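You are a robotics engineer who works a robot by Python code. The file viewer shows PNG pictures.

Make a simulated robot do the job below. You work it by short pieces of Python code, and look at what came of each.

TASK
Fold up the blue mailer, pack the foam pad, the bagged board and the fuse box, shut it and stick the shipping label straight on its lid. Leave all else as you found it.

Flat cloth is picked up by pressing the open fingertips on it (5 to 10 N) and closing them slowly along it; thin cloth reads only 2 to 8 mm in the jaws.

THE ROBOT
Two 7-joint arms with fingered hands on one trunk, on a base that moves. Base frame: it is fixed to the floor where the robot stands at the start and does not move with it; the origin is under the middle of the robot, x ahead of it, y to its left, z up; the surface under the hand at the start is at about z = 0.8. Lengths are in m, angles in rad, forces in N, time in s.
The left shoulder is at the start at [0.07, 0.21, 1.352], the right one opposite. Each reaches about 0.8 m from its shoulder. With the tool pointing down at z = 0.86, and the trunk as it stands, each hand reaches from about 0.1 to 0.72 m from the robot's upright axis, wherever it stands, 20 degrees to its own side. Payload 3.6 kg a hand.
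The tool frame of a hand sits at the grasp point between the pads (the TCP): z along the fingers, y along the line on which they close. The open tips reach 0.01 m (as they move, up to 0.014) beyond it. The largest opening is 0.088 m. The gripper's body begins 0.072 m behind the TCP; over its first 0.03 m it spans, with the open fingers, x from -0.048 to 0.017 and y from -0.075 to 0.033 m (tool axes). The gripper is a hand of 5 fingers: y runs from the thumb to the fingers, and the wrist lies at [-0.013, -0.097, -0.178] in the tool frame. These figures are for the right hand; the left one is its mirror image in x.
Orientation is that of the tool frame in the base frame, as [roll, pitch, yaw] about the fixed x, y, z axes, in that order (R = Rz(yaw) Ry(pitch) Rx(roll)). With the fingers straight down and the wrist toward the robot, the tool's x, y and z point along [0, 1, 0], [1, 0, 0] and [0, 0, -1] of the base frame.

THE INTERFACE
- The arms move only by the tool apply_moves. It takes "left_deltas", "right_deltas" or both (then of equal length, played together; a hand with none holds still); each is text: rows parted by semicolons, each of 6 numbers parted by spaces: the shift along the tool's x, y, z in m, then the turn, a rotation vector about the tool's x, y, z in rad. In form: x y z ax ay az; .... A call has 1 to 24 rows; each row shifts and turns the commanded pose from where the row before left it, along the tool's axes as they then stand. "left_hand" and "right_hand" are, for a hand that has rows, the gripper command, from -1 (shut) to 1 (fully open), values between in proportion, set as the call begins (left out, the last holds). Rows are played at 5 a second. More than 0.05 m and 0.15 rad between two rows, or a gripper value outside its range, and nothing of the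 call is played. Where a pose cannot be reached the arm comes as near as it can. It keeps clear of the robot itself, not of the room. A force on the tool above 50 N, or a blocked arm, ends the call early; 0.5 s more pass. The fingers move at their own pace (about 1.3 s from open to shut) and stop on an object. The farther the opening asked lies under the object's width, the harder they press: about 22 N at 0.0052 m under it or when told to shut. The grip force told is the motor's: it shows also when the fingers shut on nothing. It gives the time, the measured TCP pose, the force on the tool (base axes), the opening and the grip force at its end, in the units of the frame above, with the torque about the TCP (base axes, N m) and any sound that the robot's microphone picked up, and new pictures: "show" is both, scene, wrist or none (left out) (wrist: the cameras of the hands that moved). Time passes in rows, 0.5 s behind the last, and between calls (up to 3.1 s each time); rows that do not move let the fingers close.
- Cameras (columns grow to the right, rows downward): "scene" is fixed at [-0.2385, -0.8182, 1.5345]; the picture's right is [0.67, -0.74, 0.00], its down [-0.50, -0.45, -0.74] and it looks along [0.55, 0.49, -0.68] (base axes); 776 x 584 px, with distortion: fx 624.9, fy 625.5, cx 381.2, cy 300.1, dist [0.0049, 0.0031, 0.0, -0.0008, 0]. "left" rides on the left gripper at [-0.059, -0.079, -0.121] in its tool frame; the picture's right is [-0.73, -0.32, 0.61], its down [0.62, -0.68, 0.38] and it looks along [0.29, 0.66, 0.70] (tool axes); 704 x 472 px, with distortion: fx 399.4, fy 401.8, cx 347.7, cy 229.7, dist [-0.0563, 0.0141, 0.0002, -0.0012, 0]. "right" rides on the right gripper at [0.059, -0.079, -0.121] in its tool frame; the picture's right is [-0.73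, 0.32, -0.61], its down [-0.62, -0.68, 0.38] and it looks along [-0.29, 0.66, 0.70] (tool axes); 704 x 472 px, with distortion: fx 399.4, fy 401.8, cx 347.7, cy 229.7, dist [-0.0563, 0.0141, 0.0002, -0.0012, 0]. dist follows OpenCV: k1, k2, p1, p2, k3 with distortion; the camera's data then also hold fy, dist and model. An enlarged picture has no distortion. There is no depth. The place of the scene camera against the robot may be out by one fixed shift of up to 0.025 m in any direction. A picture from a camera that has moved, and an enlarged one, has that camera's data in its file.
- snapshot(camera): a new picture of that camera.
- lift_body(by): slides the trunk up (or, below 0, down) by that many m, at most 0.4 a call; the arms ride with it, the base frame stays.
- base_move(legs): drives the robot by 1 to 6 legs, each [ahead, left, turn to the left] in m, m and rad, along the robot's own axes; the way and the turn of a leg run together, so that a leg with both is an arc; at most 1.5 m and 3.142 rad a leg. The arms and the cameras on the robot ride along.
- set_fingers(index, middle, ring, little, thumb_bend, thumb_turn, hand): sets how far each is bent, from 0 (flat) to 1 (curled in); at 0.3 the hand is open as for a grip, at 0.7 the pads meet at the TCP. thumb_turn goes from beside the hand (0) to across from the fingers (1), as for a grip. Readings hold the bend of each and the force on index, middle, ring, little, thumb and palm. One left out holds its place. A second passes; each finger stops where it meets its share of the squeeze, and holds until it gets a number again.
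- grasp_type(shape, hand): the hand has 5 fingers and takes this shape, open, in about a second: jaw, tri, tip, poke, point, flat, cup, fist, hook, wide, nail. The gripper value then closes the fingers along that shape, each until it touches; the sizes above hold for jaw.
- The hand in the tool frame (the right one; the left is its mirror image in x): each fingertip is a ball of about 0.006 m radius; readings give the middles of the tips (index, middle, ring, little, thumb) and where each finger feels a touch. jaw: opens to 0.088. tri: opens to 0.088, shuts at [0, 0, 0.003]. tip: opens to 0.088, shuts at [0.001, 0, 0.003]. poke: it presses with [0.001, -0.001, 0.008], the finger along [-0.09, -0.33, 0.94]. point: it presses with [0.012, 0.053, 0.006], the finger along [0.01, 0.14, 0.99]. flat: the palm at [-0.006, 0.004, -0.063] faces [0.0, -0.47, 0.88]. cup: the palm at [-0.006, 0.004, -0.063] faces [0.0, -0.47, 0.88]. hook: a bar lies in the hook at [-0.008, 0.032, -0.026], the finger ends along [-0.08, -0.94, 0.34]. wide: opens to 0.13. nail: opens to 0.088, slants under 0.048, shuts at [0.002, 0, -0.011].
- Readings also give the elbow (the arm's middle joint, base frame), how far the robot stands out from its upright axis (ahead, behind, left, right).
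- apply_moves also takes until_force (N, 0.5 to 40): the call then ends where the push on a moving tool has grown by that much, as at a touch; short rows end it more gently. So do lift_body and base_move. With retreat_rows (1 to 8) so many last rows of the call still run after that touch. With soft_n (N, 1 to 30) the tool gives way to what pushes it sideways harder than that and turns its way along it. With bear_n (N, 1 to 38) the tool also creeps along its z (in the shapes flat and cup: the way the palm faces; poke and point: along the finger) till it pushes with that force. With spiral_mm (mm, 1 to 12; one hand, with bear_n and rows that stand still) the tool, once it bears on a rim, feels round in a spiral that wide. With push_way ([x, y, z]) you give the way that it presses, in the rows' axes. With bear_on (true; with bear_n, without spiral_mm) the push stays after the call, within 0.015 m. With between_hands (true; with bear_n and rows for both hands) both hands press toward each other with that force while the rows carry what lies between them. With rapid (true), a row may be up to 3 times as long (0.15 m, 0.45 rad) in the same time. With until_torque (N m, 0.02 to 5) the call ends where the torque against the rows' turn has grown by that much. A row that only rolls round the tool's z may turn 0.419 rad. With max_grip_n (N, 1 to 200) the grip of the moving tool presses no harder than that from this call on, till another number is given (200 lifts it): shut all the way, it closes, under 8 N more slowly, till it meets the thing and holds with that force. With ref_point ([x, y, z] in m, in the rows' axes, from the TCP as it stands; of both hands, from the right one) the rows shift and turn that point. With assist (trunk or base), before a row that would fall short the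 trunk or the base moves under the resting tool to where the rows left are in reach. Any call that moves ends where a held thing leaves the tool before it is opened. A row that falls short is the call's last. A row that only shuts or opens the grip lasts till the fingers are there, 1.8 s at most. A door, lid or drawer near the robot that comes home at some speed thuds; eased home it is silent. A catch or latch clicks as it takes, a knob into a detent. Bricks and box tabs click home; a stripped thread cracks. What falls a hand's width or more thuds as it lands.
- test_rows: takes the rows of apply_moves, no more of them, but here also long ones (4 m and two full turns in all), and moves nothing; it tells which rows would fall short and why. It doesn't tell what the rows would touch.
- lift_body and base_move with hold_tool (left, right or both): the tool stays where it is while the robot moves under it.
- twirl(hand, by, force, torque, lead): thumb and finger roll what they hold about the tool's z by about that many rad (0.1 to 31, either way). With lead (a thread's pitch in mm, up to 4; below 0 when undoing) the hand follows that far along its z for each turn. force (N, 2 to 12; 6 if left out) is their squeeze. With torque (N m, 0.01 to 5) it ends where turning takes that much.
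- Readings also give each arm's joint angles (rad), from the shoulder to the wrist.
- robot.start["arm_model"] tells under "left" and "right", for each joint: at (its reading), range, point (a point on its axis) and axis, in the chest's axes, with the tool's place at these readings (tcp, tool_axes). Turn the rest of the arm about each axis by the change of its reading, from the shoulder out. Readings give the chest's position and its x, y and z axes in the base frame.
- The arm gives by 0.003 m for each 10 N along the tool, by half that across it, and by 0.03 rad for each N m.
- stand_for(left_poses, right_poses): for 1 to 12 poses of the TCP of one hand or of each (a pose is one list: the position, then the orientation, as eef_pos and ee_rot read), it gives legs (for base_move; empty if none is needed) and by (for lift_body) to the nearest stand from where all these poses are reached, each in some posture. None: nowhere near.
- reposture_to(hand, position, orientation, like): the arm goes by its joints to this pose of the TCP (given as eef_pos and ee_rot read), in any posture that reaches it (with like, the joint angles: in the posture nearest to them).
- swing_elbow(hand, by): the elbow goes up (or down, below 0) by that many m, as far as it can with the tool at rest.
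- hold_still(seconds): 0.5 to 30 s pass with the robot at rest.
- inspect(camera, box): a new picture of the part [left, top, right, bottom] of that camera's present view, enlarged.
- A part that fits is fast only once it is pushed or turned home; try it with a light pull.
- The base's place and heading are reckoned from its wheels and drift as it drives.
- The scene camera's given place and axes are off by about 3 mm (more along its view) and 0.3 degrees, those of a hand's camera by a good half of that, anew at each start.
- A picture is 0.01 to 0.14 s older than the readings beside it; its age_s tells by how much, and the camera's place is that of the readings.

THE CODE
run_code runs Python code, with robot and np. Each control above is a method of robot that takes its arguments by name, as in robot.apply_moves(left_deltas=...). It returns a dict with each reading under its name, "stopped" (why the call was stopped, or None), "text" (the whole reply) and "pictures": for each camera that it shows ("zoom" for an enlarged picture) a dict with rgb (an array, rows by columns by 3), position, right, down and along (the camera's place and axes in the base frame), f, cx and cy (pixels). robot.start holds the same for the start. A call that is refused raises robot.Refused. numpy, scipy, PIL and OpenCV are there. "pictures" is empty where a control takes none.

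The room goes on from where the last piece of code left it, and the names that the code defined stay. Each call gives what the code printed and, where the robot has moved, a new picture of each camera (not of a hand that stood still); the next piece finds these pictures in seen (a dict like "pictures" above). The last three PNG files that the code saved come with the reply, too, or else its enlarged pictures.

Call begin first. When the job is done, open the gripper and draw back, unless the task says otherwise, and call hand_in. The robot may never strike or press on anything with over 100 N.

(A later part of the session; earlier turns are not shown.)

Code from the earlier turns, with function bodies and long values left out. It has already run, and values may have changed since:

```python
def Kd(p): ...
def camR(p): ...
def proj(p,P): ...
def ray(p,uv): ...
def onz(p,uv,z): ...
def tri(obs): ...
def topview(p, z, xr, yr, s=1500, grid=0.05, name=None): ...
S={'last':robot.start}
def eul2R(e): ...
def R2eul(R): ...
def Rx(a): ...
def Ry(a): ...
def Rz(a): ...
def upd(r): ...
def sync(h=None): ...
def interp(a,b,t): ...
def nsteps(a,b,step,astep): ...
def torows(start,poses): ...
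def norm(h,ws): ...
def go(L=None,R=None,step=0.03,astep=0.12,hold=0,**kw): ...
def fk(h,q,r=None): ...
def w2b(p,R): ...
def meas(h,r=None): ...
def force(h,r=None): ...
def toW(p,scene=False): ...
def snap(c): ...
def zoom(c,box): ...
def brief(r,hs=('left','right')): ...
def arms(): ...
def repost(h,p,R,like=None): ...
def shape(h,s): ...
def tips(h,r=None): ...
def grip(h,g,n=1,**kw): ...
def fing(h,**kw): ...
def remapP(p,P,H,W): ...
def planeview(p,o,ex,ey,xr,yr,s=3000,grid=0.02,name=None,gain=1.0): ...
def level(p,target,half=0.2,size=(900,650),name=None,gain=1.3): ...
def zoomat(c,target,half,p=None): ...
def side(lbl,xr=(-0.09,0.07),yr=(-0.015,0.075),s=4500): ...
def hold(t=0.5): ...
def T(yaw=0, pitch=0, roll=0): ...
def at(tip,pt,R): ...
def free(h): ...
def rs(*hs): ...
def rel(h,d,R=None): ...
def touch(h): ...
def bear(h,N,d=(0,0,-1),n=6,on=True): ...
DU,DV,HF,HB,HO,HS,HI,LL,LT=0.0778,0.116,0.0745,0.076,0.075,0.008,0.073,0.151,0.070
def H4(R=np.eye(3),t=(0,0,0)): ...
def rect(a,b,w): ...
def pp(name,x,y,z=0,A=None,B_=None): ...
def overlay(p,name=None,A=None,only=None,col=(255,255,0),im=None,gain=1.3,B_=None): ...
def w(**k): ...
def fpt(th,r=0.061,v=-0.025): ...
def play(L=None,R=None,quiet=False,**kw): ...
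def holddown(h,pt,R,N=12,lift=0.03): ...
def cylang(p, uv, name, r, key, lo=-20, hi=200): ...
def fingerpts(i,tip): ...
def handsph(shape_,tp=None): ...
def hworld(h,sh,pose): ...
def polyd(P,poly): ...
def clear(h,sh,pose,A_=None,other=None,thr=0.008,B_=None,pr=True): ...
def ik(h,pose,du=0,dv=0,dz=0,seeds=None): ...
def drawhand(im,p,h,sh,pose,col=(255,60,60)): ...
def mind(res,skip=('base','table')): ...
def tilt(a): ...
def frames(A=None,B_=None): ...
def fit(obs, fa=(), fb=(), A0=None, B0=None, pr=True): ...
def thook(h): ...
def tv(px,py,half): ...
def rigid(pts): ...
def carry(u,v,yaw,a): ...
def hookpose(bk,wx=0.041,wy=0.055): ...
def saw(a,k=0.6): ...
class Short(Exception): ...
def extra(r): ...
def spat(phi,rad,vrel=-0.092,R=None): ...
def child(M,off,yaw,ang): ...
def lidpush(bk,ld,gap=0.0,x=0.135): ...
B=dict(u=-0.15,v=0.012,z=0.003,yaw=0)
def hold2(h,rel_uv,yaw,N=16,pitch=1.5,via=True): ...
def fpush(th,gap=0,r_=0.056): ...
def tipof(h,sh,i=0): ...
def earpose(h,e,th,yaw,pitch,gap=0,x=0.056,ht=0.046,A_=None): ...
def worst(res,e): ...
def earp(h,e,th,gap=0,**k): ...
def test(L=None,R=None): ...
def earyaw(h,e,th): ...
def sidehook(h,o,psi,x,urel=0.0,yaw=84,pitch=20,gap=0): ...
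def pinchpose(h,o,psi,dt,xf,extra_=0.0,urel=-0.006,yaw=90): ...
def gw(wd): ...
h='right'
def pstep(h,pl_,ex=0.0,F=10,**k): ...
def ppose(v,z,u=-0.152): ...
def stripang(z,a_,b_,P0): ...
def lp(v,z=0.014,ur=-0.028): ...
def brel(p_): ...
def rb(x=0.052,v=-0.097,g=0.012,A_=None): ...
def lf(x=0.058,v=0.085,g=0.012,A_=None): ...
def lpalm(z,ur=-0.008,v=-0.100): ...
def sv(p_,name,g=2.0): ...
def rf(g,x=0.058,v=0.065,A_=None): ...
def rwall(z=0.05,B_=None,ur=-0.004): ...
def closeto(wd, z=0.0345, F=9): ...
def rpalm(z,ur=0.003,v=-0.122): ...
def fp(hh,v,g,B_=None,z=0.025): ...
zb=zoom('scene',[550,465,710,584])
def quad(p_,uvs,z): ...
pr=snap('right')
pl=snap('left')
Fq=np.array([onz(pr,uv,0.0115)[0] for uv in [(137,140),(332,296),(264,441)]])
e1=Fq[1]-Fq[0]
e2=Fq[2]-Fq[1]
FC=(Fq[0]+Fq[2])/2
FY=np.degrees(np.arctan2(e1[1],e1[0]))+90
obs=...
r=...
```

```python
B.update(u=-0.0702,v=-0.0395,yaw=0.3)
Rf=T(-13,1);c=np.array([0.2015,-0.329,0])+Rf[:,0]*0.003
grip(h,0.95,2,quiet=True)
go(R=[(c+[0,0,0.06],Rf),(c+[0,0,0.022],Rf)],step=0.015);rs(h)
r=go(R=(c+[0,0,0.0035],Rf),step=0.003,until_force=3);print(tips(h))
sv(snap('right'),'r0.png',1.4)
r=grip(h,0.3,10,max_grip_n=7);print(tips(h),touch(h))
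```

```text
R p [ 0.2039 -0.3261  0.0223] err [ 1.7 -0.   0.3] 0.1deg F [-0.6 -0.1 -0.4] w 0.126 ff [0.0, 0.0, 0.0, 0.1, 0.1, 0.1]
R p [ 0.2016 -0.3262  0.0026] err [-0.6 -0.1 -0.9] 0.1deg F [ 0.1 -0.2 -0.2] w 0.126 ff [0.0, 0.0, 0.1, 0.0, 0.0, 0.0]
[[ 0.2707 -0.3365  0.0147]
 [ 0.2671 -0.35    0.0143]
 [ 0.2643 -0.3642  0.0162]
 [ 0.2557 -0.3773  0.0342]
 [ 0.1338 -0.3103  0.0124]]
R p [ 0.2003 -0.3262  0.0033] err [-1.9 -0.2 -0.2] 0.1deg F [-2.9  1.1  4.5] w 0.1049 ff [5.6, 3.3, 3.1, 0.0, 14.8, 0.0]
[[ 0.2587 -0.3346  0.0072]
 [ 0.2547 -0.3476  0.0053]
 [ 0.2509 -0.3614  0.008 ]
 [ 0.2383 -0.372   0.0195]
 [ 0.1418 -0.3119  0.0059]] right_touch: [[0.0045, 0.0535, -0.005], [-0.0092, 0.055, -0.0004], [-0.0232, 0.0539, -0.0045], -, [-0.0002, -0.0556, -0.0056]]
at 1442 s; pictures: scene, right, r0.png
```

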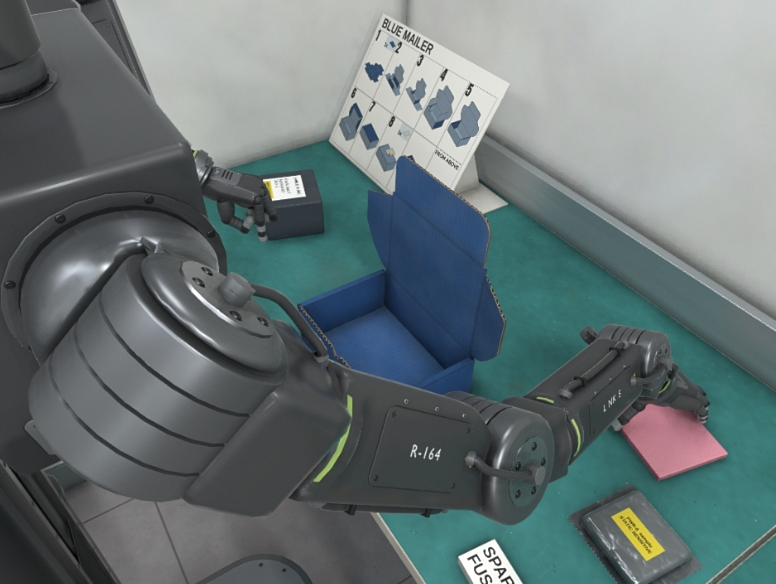

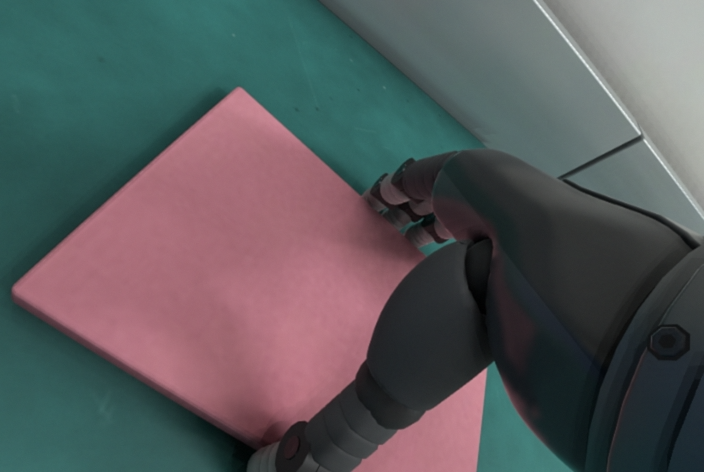

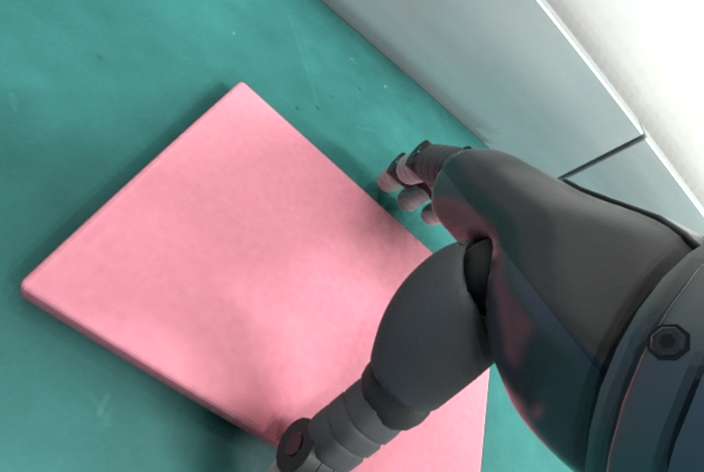

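```python
S['holding']=True
go(R=rel(h,[0,0,0.025]),step=0.005);print(touch(h))
pr=snap('right')
go(R=[(np.array([0.17,-0.34,0.09]),T(-10,1)),(np.array([-0.09,-0.33,0.10]),T(0,1)),(np.array([-0.088,-0.12,0.10]),T(0,1)),(np.array([-0.075,-0.038,0.10]),T(0,1))],step=0.02);print(touch(h));arms()
pr=snap('right');overlay(pr,'ovr.png',gain=1.6)
```

```text
R p [ 0.2011 -0.3265  0.028 ] err [-1.1 -0.5 -0.5] 0.1deg F [-0.1  0.3 -0.2] w 0.105 ff [5.5, 3.5, 3.4, 0.0, 12.5, 0.0]
right_touch: [[0.0052, 0.0545, -0.0039], [-0.0097, 0.054, -0.0004], [-0.0224, 0.0536, -0.0039], -, [0.0005, -0.056, -0.0053]]
  >> right hand out of reach, approached as far as the arm can: row 6 (row 6: the arm would meet the robot's body; short by 0.014 m and 0.0 rad)
L p [-0.1579  0.1555  0.1601] err [0. 0. 0.] 0.0deg F [-0.6  0.   0.3] w 0.0 ff [0.1, 0.0, 0.0, 0.0, 0.0, 0.0]
R p [-0.0892 -0.1164  0.0982] err [0. 0. 0.] 0.0deg F [-0.6  0.3 -0.1] w 0.1056 ff [3.8, 2.3, 2.8, 0.0, 8.6, 0.0]
Traceback (most recent call last):
  File "code188", line 4, in <module>
    go(R=[(np.array([0.17,-0.34,0.09]),T(-10,1)),(np.array([-0.09,-0.33,0.10]),T(0,1)),(np.array([-0.088,-0.12,0.10]),T(0,1)),(np.array([-0.075,-0.038,0.10]),T(0,1))],step=0.02);print(touch(h));arms()
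    ~~^^^^^^^^^^^^^^^^^^^^^^^^^^^^^^^^^^^^^^^^^^^^^^^^^^^^^^^^^^^^^^^^^^^^^^^^^^^^^^^^^^^^^^^^^^^^^^^^^^^^^^^^^^^^^^^^^^^^^^^^^^^^^^^^^^^^^^^^^^^^^^^^^^^^^^^^^^^^^^^^^^^^^^^^^^^
  File "code3", line 78, in go
    return play(PL if L is not None else None,PR if R is not None else None,**kw)
  File "code31", line 21, in play
    extra(r);i+=24
    ~~~~~^^^
  File "code61", line 7, in extra
    sync();brief(r);raise Short('fell short')
                    ^^^^^^^^^^^^^^^^^^^^^^^^^
Short: fell short
at 1451 s; pictures: scene, right
```

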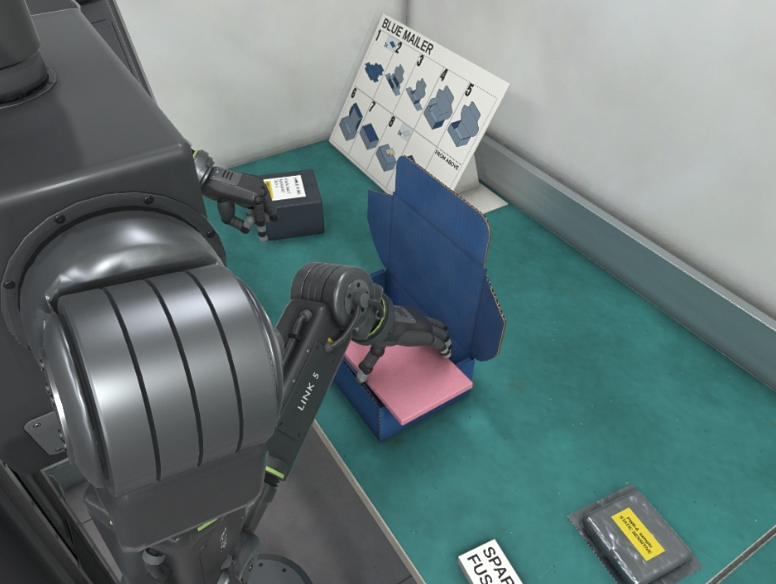

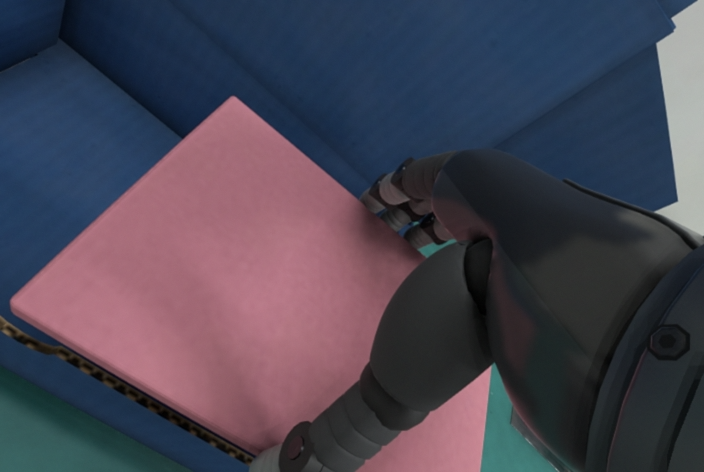

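```python
r=upd(robot.base_move(legs=[[-0.05,0.13,0]],hold_tool='right'));extra(r);sync();brief(r);arms()
test(R=[(np.array([-0.073,-0.038,0.10]),T(0,1)),(np.array([-0.073,-0.038,0.005]),T(0,1))])
go(R=(np.array([-0.073,-0.038,0.10]),T(0,1)),step=0.015);print(touch(h));arms()
pr=snap('right');pl=snap('left');overlay(pr,'ovr.png',gain=1.6);overlay(pl,'ovl.png',gain=1.6)
```

```text
L p [-0.2088  0.2852  0.1597] err [0. 0. 0.] 0.0deg F [ 0.5 -0.2  0.5] w 0.0 ff [0.1, 0.0, 0.0, 0.0, 0.1, 0.0]
R p [-0.0885 -0.1173  0.0983] err [0. 0. 0.] 0.0deg F [0.2 0.5 0. ] w 0.1043 ff [3.3, 2.2, 2.4, 0.0, 7.2, 0.0]
left q [-0.632, 2.061, -0.627, 2.365, -1.374, -0.702, 2.611] elbowW [-0.347   0.4795  0.5758]
right q [-0.108, 0.077, -0.358, 2.138, -0.199, -1.381, 0.346] elbowW [-0.4468 -0.2301  0.1764]
chestW [-0.5097 -0.007   0.4851] base [-0.1894, -0.2497, -0.268]
  TEST: every row is in reach | right fingertips at the last pose, as now bent (base frame): [[0.28, -0.407, 0.808], [0.277, -0.421, 0.807], [0.272, -0.434, 0.81], [0.26, -0.444, 0.823], [0.165, -0.381, 0.809]]
  STOP: stopped in row 4 (right hand): the held thing left the tool; the commanded pose is now the measured one
R p [-0.0836 -0.0882  0.0997] err [0. 0. 0.] 0.0deg F [ 0.4  0.  -0.7] w 0.0872 ff [0.1, 0.1, 0.1, 0.0, 0.0, 0.0]
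None
left q [-0.632, 2.061, -0.627, 2.365, -1.374, -0.703, 2.609] elbowW [-0.3421  0.4809  0.5751]
right q [-0.079, 0.014, -0.415, 2.091, -0.272, -1.388, 0.37] elbowW [-0.4383 -0.2152  0.1797]
chestW [-0.5097 -0.0068  0.4851] base [-0.1894, -0.2499, -0.268]
at 1455 s; pictures: scene, right, left, ovr.png, ovl.png
```

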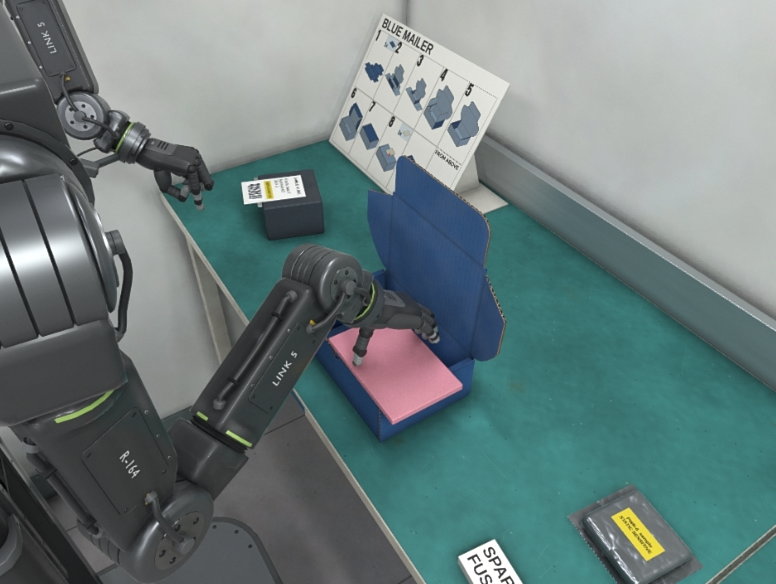

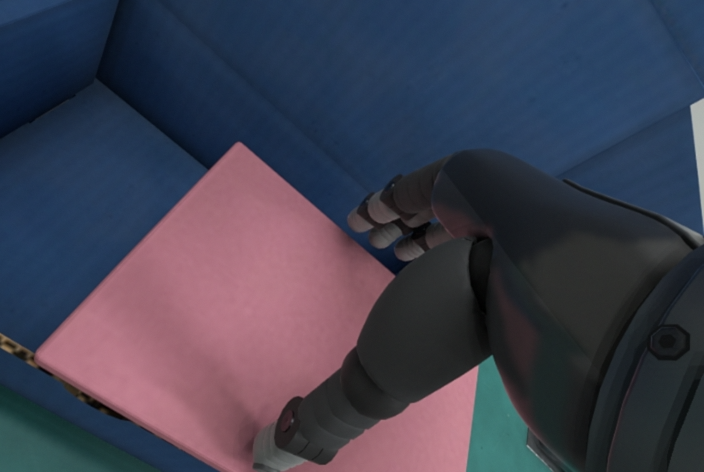

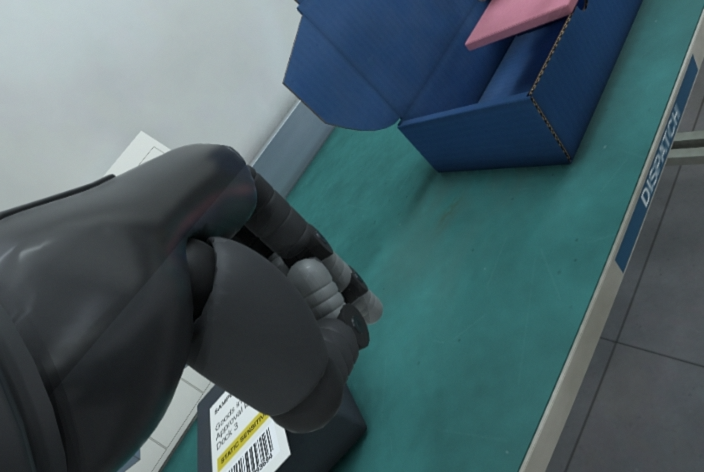

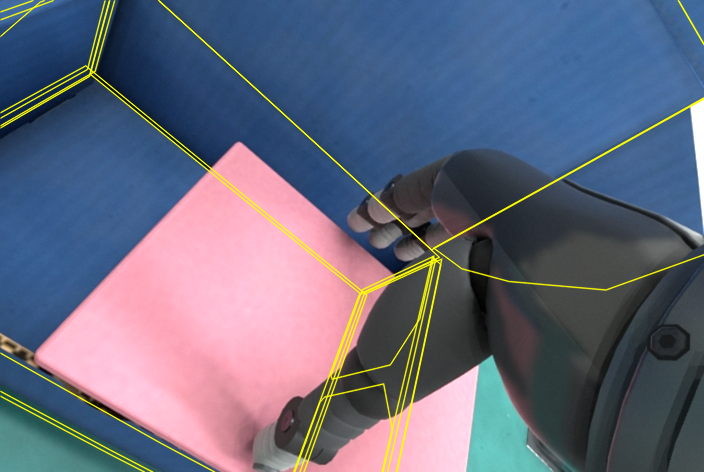

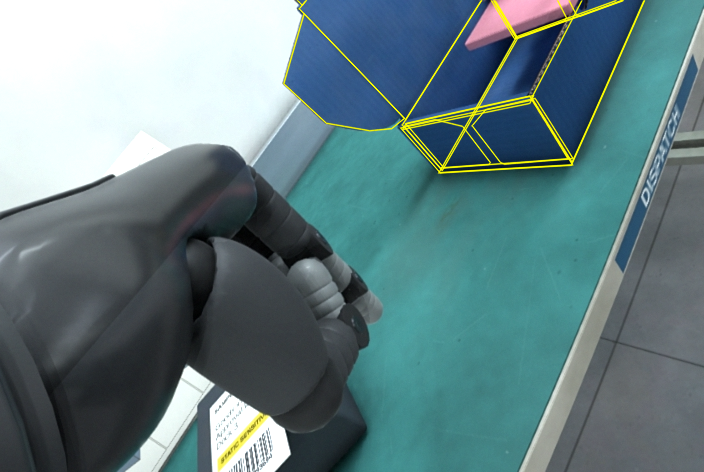

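```python
S['holding']=False
zs=zoom('scene',[300,290,500,441]);sv(zs,'z.png',1.3)
print(tri([(pr,(238,141)),(pl,(467,46))]))
for uv in [(238,141),(36,358)]: print([onz(pr,uv,z_)[0].round(4) for z_ in (0.088,0.092)])
for uv in [(329,339),(390,420),(462,386)]: print([onz(seen_ if False else snap('scene'),uv,z_)[0].round(4) for z_ in (0.09,)])
print(tips(h))
```

```text
(array([-0.0384, -0.0206,  0.0858]), array([0., 0.]))
[array([-0.0405, -0.0208,  0.088 ]), array([-0.0444, -0.021 ,  0.092 ])]
[array([-0.1441, -0.0205,  0.088 ]), array([-0.1447, -0.0208,  0.092 ])]
[array([-0.1503, -0.0245,  0.09  ])]
[array([-0.1539, -0.1859,  0.09  ])]
[array([-0.0458, -0.1911,  0.09  ])]
[[-0.0354 -0.084   0.099 ]
 [-0.0333 -0.0973  0.0977]
 [-0.0319 -0.1112  0.1008]
 [-0.0369 -0.1247  0.1172]
 [-0.1366 -0.0878  0.0989]]
at 1455 s; pictures: z.png
```

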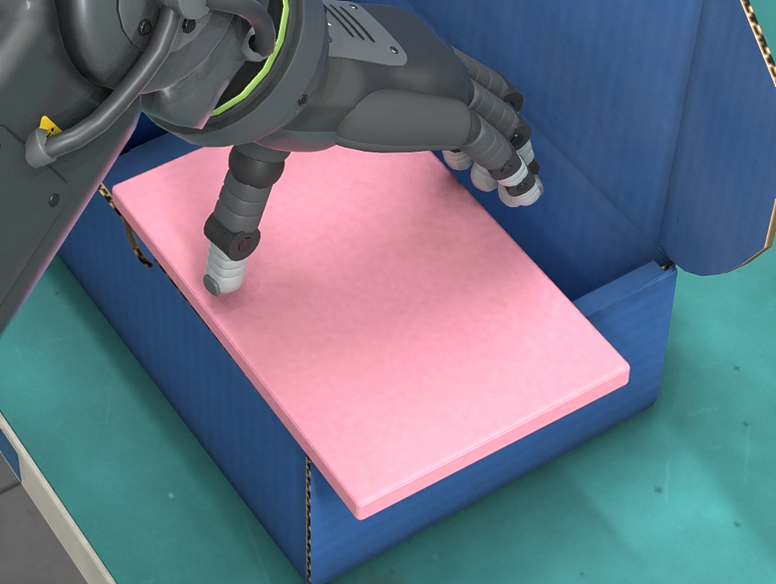

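```python
go(R=rel(h,[0,0,0.012]),step=0.006,quiet=True);grip(h,1.0,3,max_grip_n=200,quiet=True)
r=upd(robot.lift_body(by=0.055,hold_tool='right'));extra(r);sync();arms()
Rf=T(-0.5,1);c=np.array([-0.0995,-0.101,0])
go(R=(c+[0,0,0.105],Rf),step=0.01);rs(h)
pr=snap('right');print([onz(pr,uv,0.088)[0].round(4) for uv in [(238,141)]]);sv(pr,'r0.png',1.4)
r=go(R=(c+[0,0,0.0785],Rf),step=0.003,until_force=2);print(tips(h))
zs=zoom('scene',[300,290,500,441]);sv(zs,'z.png',1.3)
```

```text
left q [-0.623, 2.066, -0.634, 2.37, -1.372, -0.703, 2.613] elbowW [-0.3435  0.4792  0.6294]
right q [-0.138, -0.031, -0.365, 1.977, -0.302, -1.225, 0.339] elbowW [-0.455  -0.1996  0.228 ]
chestW [-0.5086 -0.0054  0.5391] base [-0.1894, -0.2499, -0.268]
R p [-0.1003 -0.1017  0.1052] err [-0.8 -0.7  0.2] 0.2deg F [-0.3  0.4 -0.4] w 0.1294 ff [0.1, 0.0, 0.0, 0.0, 0.0, 0.0]
[array([-0.0498, -0.0339,  0.088 ])]
R p [-0.0998 -0.1     0.0798] err [-0.3  1.   1.3] 0.2deg F [-0.2  0.1  0.7] w 0.1294 ff [0.1, 0.1, 0.0, 0.1, 0.0, 0.0]
[[-0.0298 -0.0951  0.0941]
 [-0.029  -0.1103  0.0917]
 [-0.0291 -0.1248  0.0948]
 [-0.0356 -0.1385  0.1116]
 [-0.1706 -0.0994  0.0933]]
at 1463 s; pictures: scene, right, left, r0.png, z.png
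```

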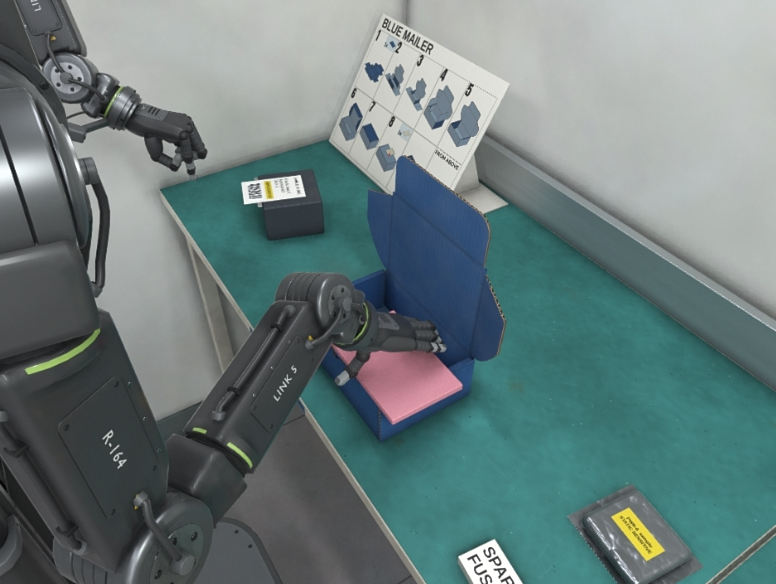

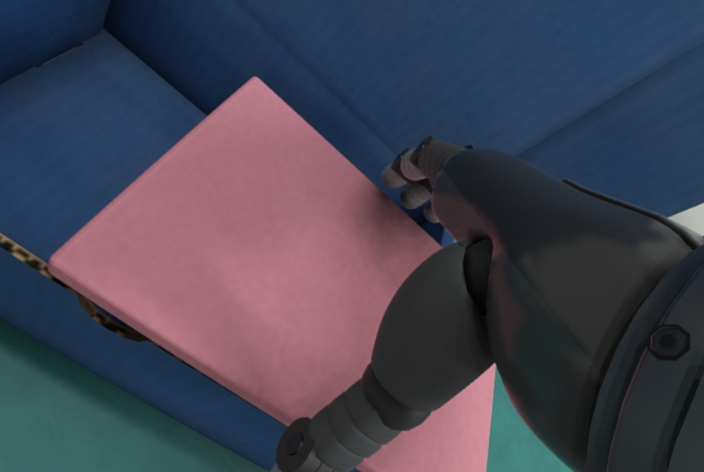

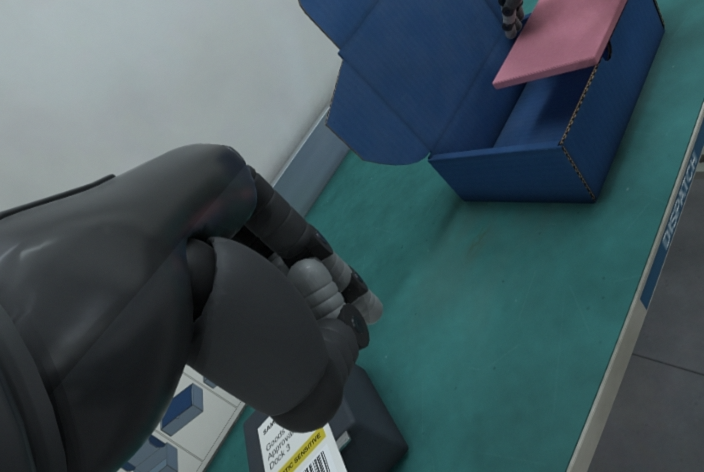

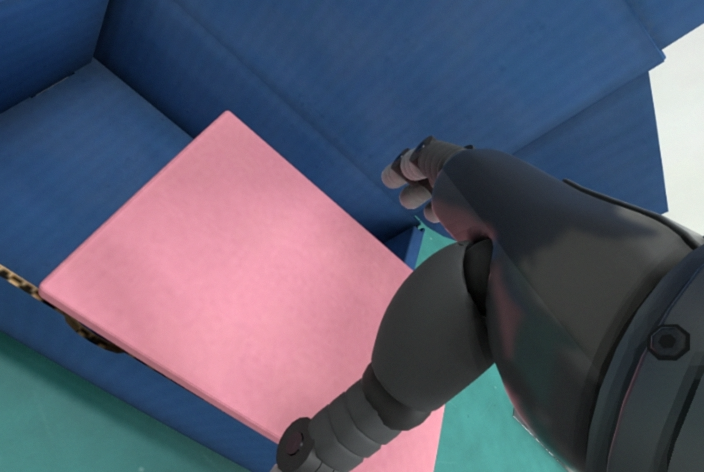

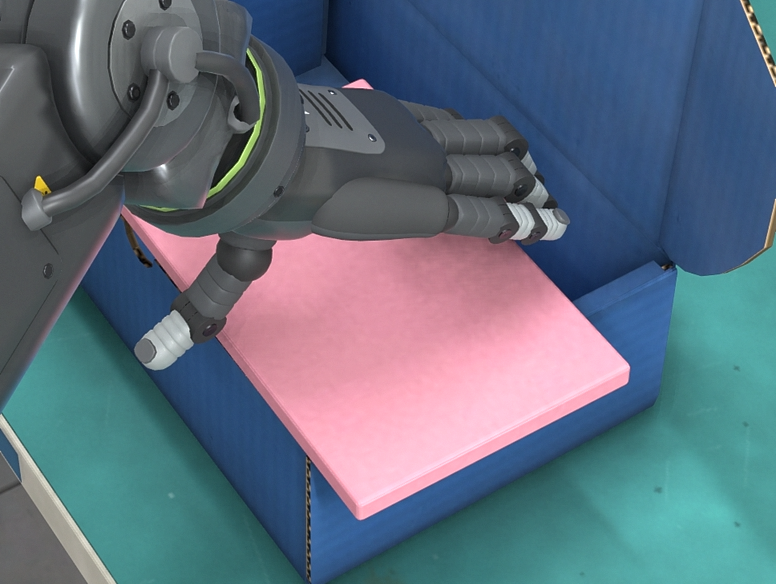

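```python
pr=snap('right');pl=snap('left')
t1=tri([(pr,(254,75)),(pl,(494,83))]);t2=tri([(pr,(49,263)),(pl,(598,61))]);print(t1,t2)
ztop=(t1[0][2]+t2[0][2])/2;print(ztop)
zt=float(np.clip(ztop-0.0065-0.003,0.074,0.0785))
go(R=(np.array([-0.0995,-0.101,zt]),Rf),step=0.002,hold=1)
r=grip(h,0.72,5,max_grip_n=12);print(tips(h),touch(h))
r=grip(h,0.3,8,max_grip_n=12);print(tips(h),touch(h))
```

```text
(array([-0.0389, -0.0205,  0.0869]), array([0.0006, 0.0006])) (array([-0.1453, -0.02  ,  0.0822]), array([0.0016, 0.0016]))
0.0845507637549229
R p [-0.0991 -0.0996  0.0756] err [0.4 1.4 0.5] 0.2deg F [ 0.5 -0.5 -0.3] w 0.1294 ff [0.0, 0.0, 0.1, 0.1, 0.1, 0.0]
R p [-0.0993 -0.1004  0.0757] err [0.2 0.6 0.6] 0.1deg F [0.5 0.9 1. ] w 0.1119 ff [1.2, 0.8, 0.2, 0.0, 1.7, 0.0]
[[-0.0374 -0.0961  0.0821]
 [-0.0389 -0.1109  0.0802]
 [-0.0374 -0.1236  0.0845]
 [-0.0477 -0.1373  0.0975]
 [-0.1634 -0.0992  0.081 ]] right_touch: [[0.005, 0.0565, -0.0093], [-0.009, 0.0565, -0.003], -, -, [-0.0017, -0.0542, -0.0113]]
R p [-0.0996 -0.1004  0.0762] err [-0.1  0.6  1.1] 0.1deg F [-0.3  0.1  3.6] w 0.1076 ff [7.5, 5.1, 2.9, 0.0, 15.6, 0.0]
[[-0.0387 -0.0961  0.0827]
 [-0.0393 -0.1096  0.0807]
 [-0.0408 -0.1232  0.0833]
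 [-0.0495 -0.1375  0.0963]
 [-0.1579 -0.0986  0.0794]] right_touch: [[0.0046, 0.0573, -0.0085], [-0.0094, 0.0563, -0.003], [-0.0226, 0.0557, -0.0091], -, [0.0005, -0.0535, -0.0131]]
at 1468 s; pictures: scene, right
```

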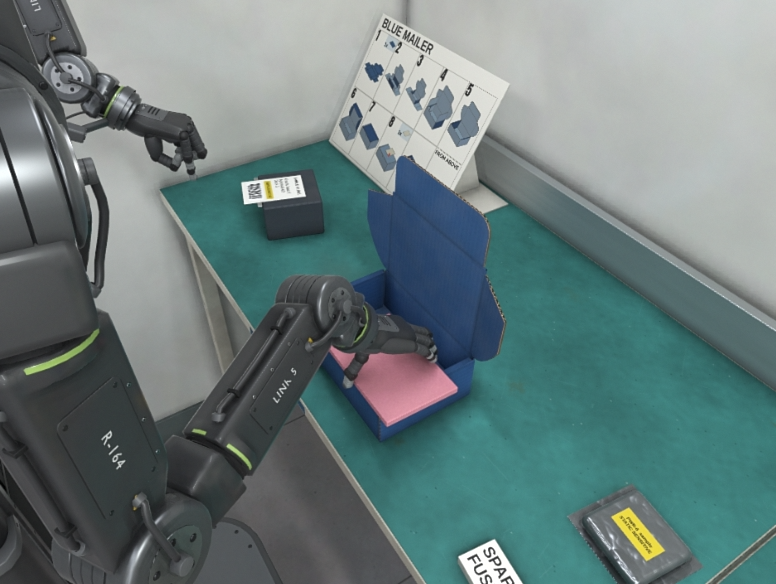

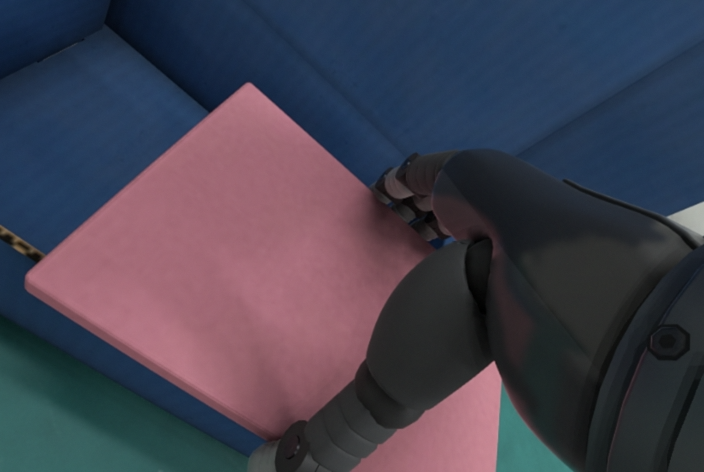

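```python
pr=snap('right');cn=onz(pr,(105,24),0.003)[0];print('corner',cn,pp('base',DU-0.0015,0.1065))
off=np.clip(cn-pp('base',DU-0.0015,0.1065),-0.004,0.004)*0.7;off[2]=0
tg=pp('base',-0.0015,0.0036,0)+off;tg[2]=0
S['holding']=True
r=go(R=[rel(h,[0,0,0.016]),(tg+[0,0,0.093],T(0.3,1))],step=0.014)
if not r['stopped']:
    r=go(R=(tg+[0,0,0.006],T(0.3,1)),step=0.005,until_force=3);print(tips(h),touch(h))
S['holding']=False
```

```text
corner [0.004  0.0678 0.003 ] [0.0055 0.0674 0.003 ]
R p [-0.0741 -0.0353  0.0941] err [-1.3  0.4  1.1] 0.4deg F [-1.   0.1  0.2] w 0.1062 ff [7.6, 4.8, 5.0, 0.0, 17.1, 0.0]
R p [-0.0724 -0.0351  0.0066] err [0.3 0.5 0.6] 0.4deg F [-0.5 -0.4  1. ] w 0.1063 ff [7.5, 5.5, 5.0, 0.0, 17.5, 0.0]
[[-0.0134 -0.0295  0.0118]
 [-0.0132 -0.0433  0.009 ]
 [-0.0139 -0.0573  0.0128]
 [-0.0217 -0.0715  0.0266]
 [-0.1328 -0.0348  0.0096]] right_touch: [[0.0055, 0.0552, -0.008], [-0.0088, 0.0556, -0.0005], [-0.0233, 0.0554, -0.0073], -, [0.0011, -0.0541, -0.0126]]
at 1475 s; pictures: scene, right
```

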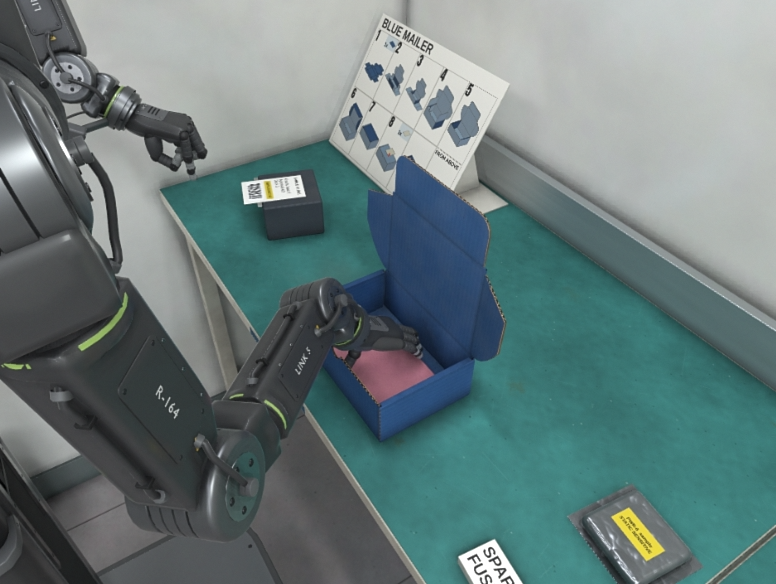

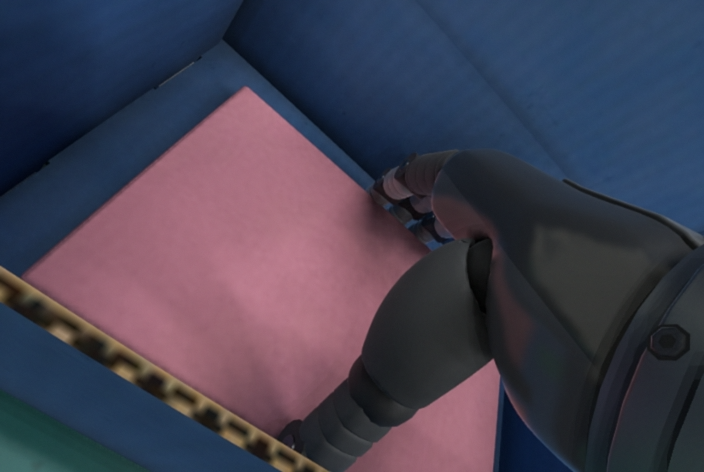

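```python
r=grip(h,0.78,4,max_grip_n=200);print(touch(h));rs(h)
go(R=rel(h,[0,0,0.02]),step=0.005,until_force=3)
grip(h,0.6,1,quiet=True)
go(R=rel(h,[-0.005,0,0.085]),step=0.015,until_force=4)
pr=snap('right');zr=zoomat('right',pp('base',0.02,0.105,0.004),0.06,p=pr);sv(zr,'r1.png',2.2)
```

```text
R p [-0.0723 -0.0355  0.0062] err [0.4 0.1 0.2] 0.4deg F [0.8 0.7 0. ] w 0.1184 ff [0.0, 0.1, 0.0, 0.1, 0.5, 0.0]
right_touch: [-, -, -, -, [0.0048, -0.0732, -0.008]]
R p [-0.0729 -0.0346  0.0264] err [-0.1  1.   0.4] 0.3deg F [ 0.5 -0.6  0.1] w 0.1209 ff [0.1, 0.0, 0.0, 0.0, 0.4, 0.1]
R p [-0.0786 -0.035   0.1111] err [-0.8  0.7  0.1] 0.3deg F [-0.4 -0.6 -1. ] w 0.1026 ff [0.0, 0.0, 0.0, 0.0, 0.1, 0.1]
at 1483 s; pictures: scene, right, r1.png
```

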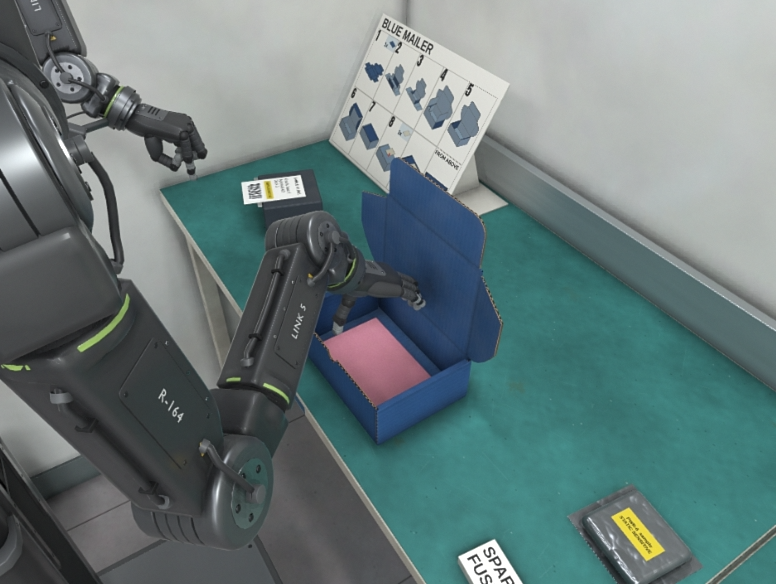

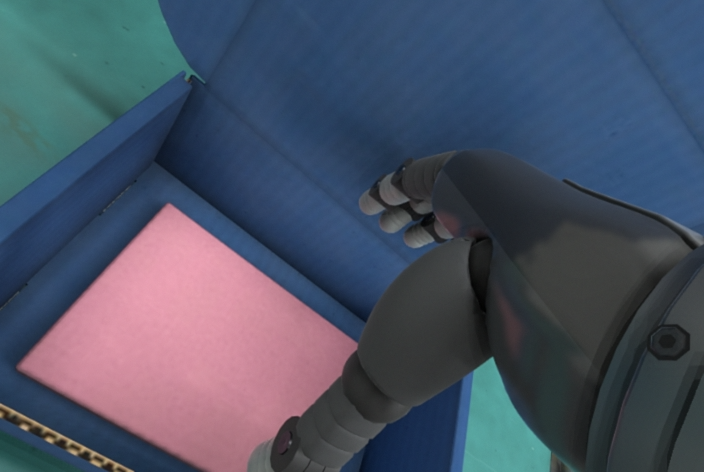

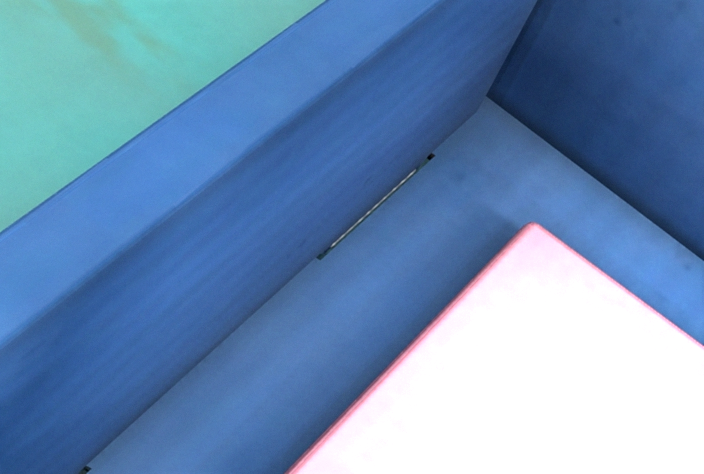

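```python
pl=snap('left');sv(pl,'l.png',1.8)
cn=onz(pr,(155,161),0.003)[0];print('corner',cn,pp('base',DU-0.0015,0.1065));print([onz(pr,uv,0.0145)[0].round(4) for uv in [(169,203),(17,366),(356,340)]])
go(R=[(np.array([-0.10,-0.12,0.12]),T(5,5)),(np.array([-0.08,-0.33,0.12]),T(0,3)),(np.array([0.01,-0.46,0.11]),T(-7,0))],right_hand=0.6,step=0.03);arms()
pr=snap('right');sv(pr,'r.png',1.5)
```

```text
corner [-0.0029  0.0676  0.003 ] [0.0055 0.0674 0.003 ]
[array([-0.0276,  0.0431,  0.0145]), array([-0.1329,  0.042 ,  0.0145]), array([-0.0237, -0.106 ,  0.0145])]
R p [ 0.0101 -0.4609  0.1096] err [ 0.1 -0.9 -0.4] 0.2deg F [-0.6  0.2 -0.8] w 0.1026 ff [0.0, 0.1, 0.0, 0.0, 0.1, 0.0]
left q [-0.628, 2.059, -0.632, 2.363, -1.377, -0.702, 2.613] elbowW [-0.3473  0.4809  0.6341]
right q [0.236, 0.965, -0.433, 1.398, 0.806, -0.724, 0.325] elbowW [-0.3722 -0.4614  0.3678]
chestW [-0.508  -0.0081  0.5399] base [-0.1894, -0.2499, -0.268]
at 1488 s; pictures: scene, right, l.png, r.png
```

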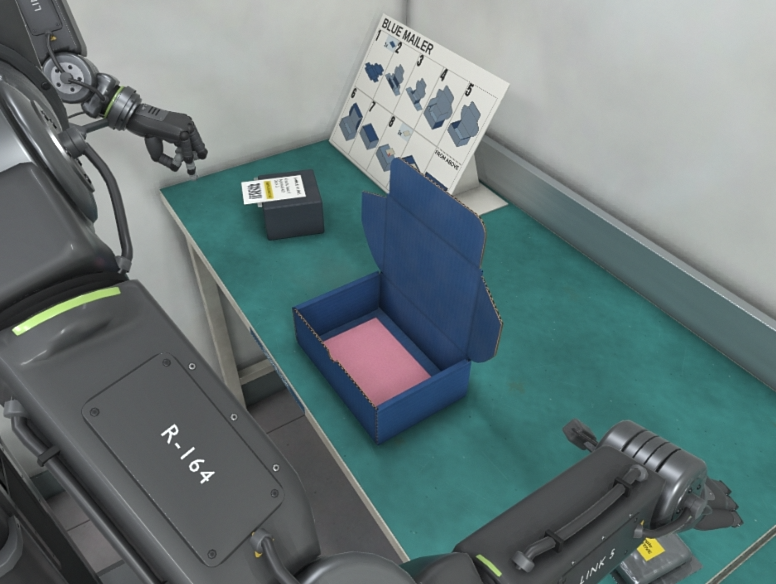

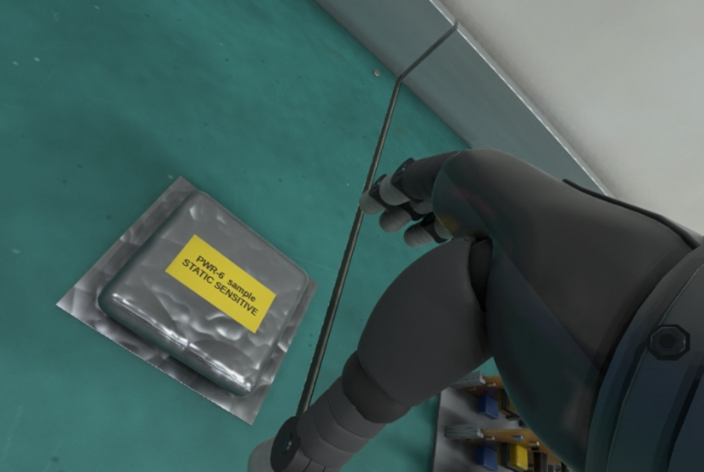

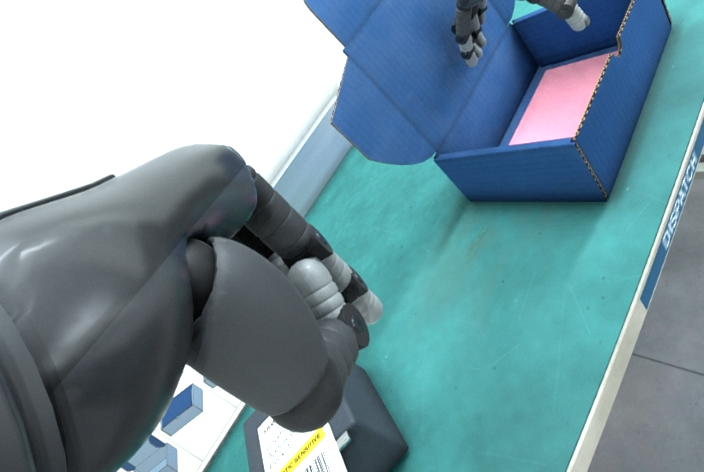

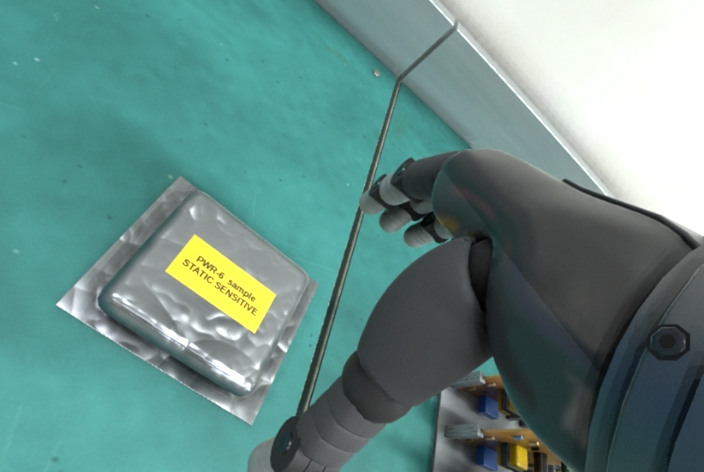

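```python
obs=[(pl,'oL',(0,0.0778,-0.003),(607,200)),(pl,'oL',(0,-0.0778,-0.003),(471,201)),(pl,'oR',(0,-0.0778,-0.003),(672,27)),(pl,'oL',(0.0765,0.0778,-0.003),(574,143)),(pl,'oL',(0.0765,-0.0778,-0.003),(434,158))]
a2,b2=fit(obs,[],['u','v','yaw']);B.update(u=(b2['u']-0.0785)/2,v=b2['v'],yaw=b2['yaw'])
for z_ in (0.001,0.006,0.011): quad(pr,[(181,176),(317,281),(251,425),(55,304)],z_)
for z_ in (0.016,0.022): quad(pr,[(195,235),(276,294),(254,334),(165,270)],z_)
for a_,b_ in [((181,176),(399,95)),((55,304),(83,251)),((317,281),(744,497)),((195,235),(383,210)),((254,334),(469,468))]: print(tri([(pr,a_),(zb,b_)]))
topview(pr,0.012,(-0.04,0.11),(-0.51,-0.36),4000,grid=0.02,name='t.png');
```

```text
{} {'u': np.float64(-0.0756), 'v': np.float64(-0.0432), 'yaw': np.float64(1.3512)} res [ 0.  1. -1. -0. -0. -1. -0. -0.  0.  1.]
c [ 0.0389 -0.4368  0.001 ] edges [0.1163 0.1043 0.1187 0.103 ] ang [-96.3 174.1  83.1  -7.2]
c [ 0.0367 -0.4358  0.006 ] edges [0.1138 0.102  0.1161 0.1008] ang [-96.3 174.1  83.1  -7.2]
c [ 0.0345 -0.4348  0.011 ] edges [0.1113 0.0997 0.1135 0.0985] ang [-96.3 174.1  83.1  -7.2]
c [ 0.0399 -0.4379  0.016 ] edges [0.0598 0.0291 0.0605 0.0275] ang [-96.2 173.2  82.3  -8.2]
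c [ 0.0371 -0.4366  0.022 ] edges [0.0581 0.0283 0.0588 0.0267] ang [-96.2 173.2  82.3  -8.2]
(array([ 0.0888, -0.385 ,  0.0085]), array([0.0023, 0.0023]))
(array([-0.0038, -0.369 , -0.0107]), array([0.0023, 0.0023]))
(array([ 0.0825, -0.5011, -0.0027]), array([0.0033, 0.0033]))
(array([ 0.0517, -0.4088,  0.0207]), array([0.0026, 0.0026]))
(array([ 0.0191, -0.4645,  0.017 ]), array([0.0024, 0.0024]))
at 1488 s; pictures: t.png
```

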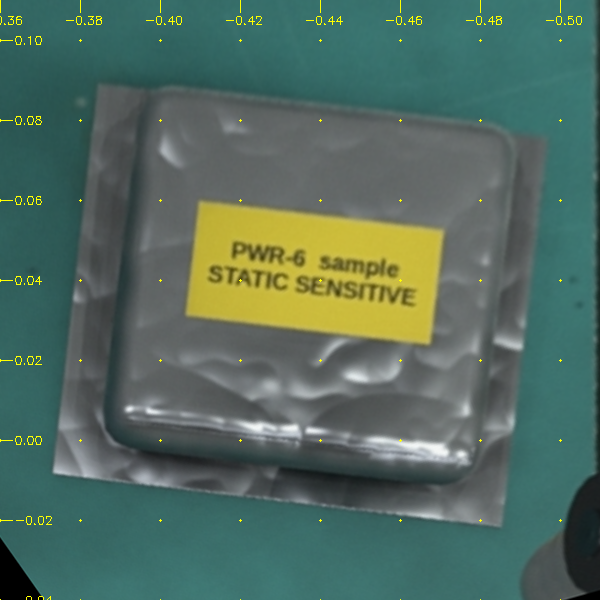

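```python
Rf=T(-6.8,1);c=np.array([0.0385,-0.4368,0])+Rf[:,0]*0.003
go(R=[(c+[0,0,0.06],Rf),(c+[0,0,0.03],Rf)],step=0.015,right_hand=0.7);rs(h)
r=go(R=(c+[0,0,0.0108],Rf),step=0.003,until_force=3);print(tips(h))
r=grip(h,0.0,10,max_grip_n=12);print(tips(h),touch(h))
S['holding']=True
r=go(R=rel(h,[0,0,0.02]),step=0.004,hold=5);print(touch(h),r.get('right_mean force'))
```

```text
R p [ 0.0394 -0.4339  0.0303] err [ 0.5 -0.   0.3] 0.5deg F [-0.9  0.5  0.6] w 0.11 ff [0.0, 0.0, 0.1, 0.0, 0.0, 0.0]
R p [ 0.0391 -0.4329  0.01  ] err [ 0.3  0.9 -0.8] 0.5deg F [0.4 0.9 0.4] w 0.11 ff [0.0, 0.0, 0.0, 0.1, 0.0, 0.1]
[[ 0.0988 -0.4343  0.0152]
 [ 0.0988 -0.4486  0.0141]
 [ 0.0978 -0.4631  0.0168]
 [ 0.0929 -0.4758  0.0355]
 [-0.0216 -0.4262  0.0138]]
R p [ 0.0377 -0.4333  0.0118] err [-1.2  0.5  1. ] 0.5deg F [-2.4  0.7  2.3] w 0.0889 ff [7.5, 3.2, 2.8, 0.0, 15.0, 0.1]
[[ 0.0882 -0.4337  0.0106]
 [ 0.0843 -0.4477  0.0096]
 [ 0.0828 -0.4617  0.0143]
 [ 0.0758 -0.4741  0.0253]
 [-0.0141 -0.4274  0.0101]] right_touch: [[0.0055, 0.0452, -0.0073], [-0.0094, 0.0443, 0.0031], [-0.0223, 0.0437, -0.0014], -, [0.0009, -0.045, -0.0082]]
R p [ 0.0381 -0.4325  0.0304] err [-0.8  1.4 -0.4] 0.5deg F [-0.7  0.5 -0.6] w 0.0889 ff [7.6, 3.3, 3.0, 0.0, 13.7, 0.0]
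right_touch: [[0.0058, 0.0457, -0.007], [-0.0088, 0.0439, 0.0024], [-0.0232, 0.0442, -0.0001], -, [-0.0008, -0.0447, -0.008]] [-0.16, 0.38, -0.21]
at 1496 s; pictures: scene, right
```

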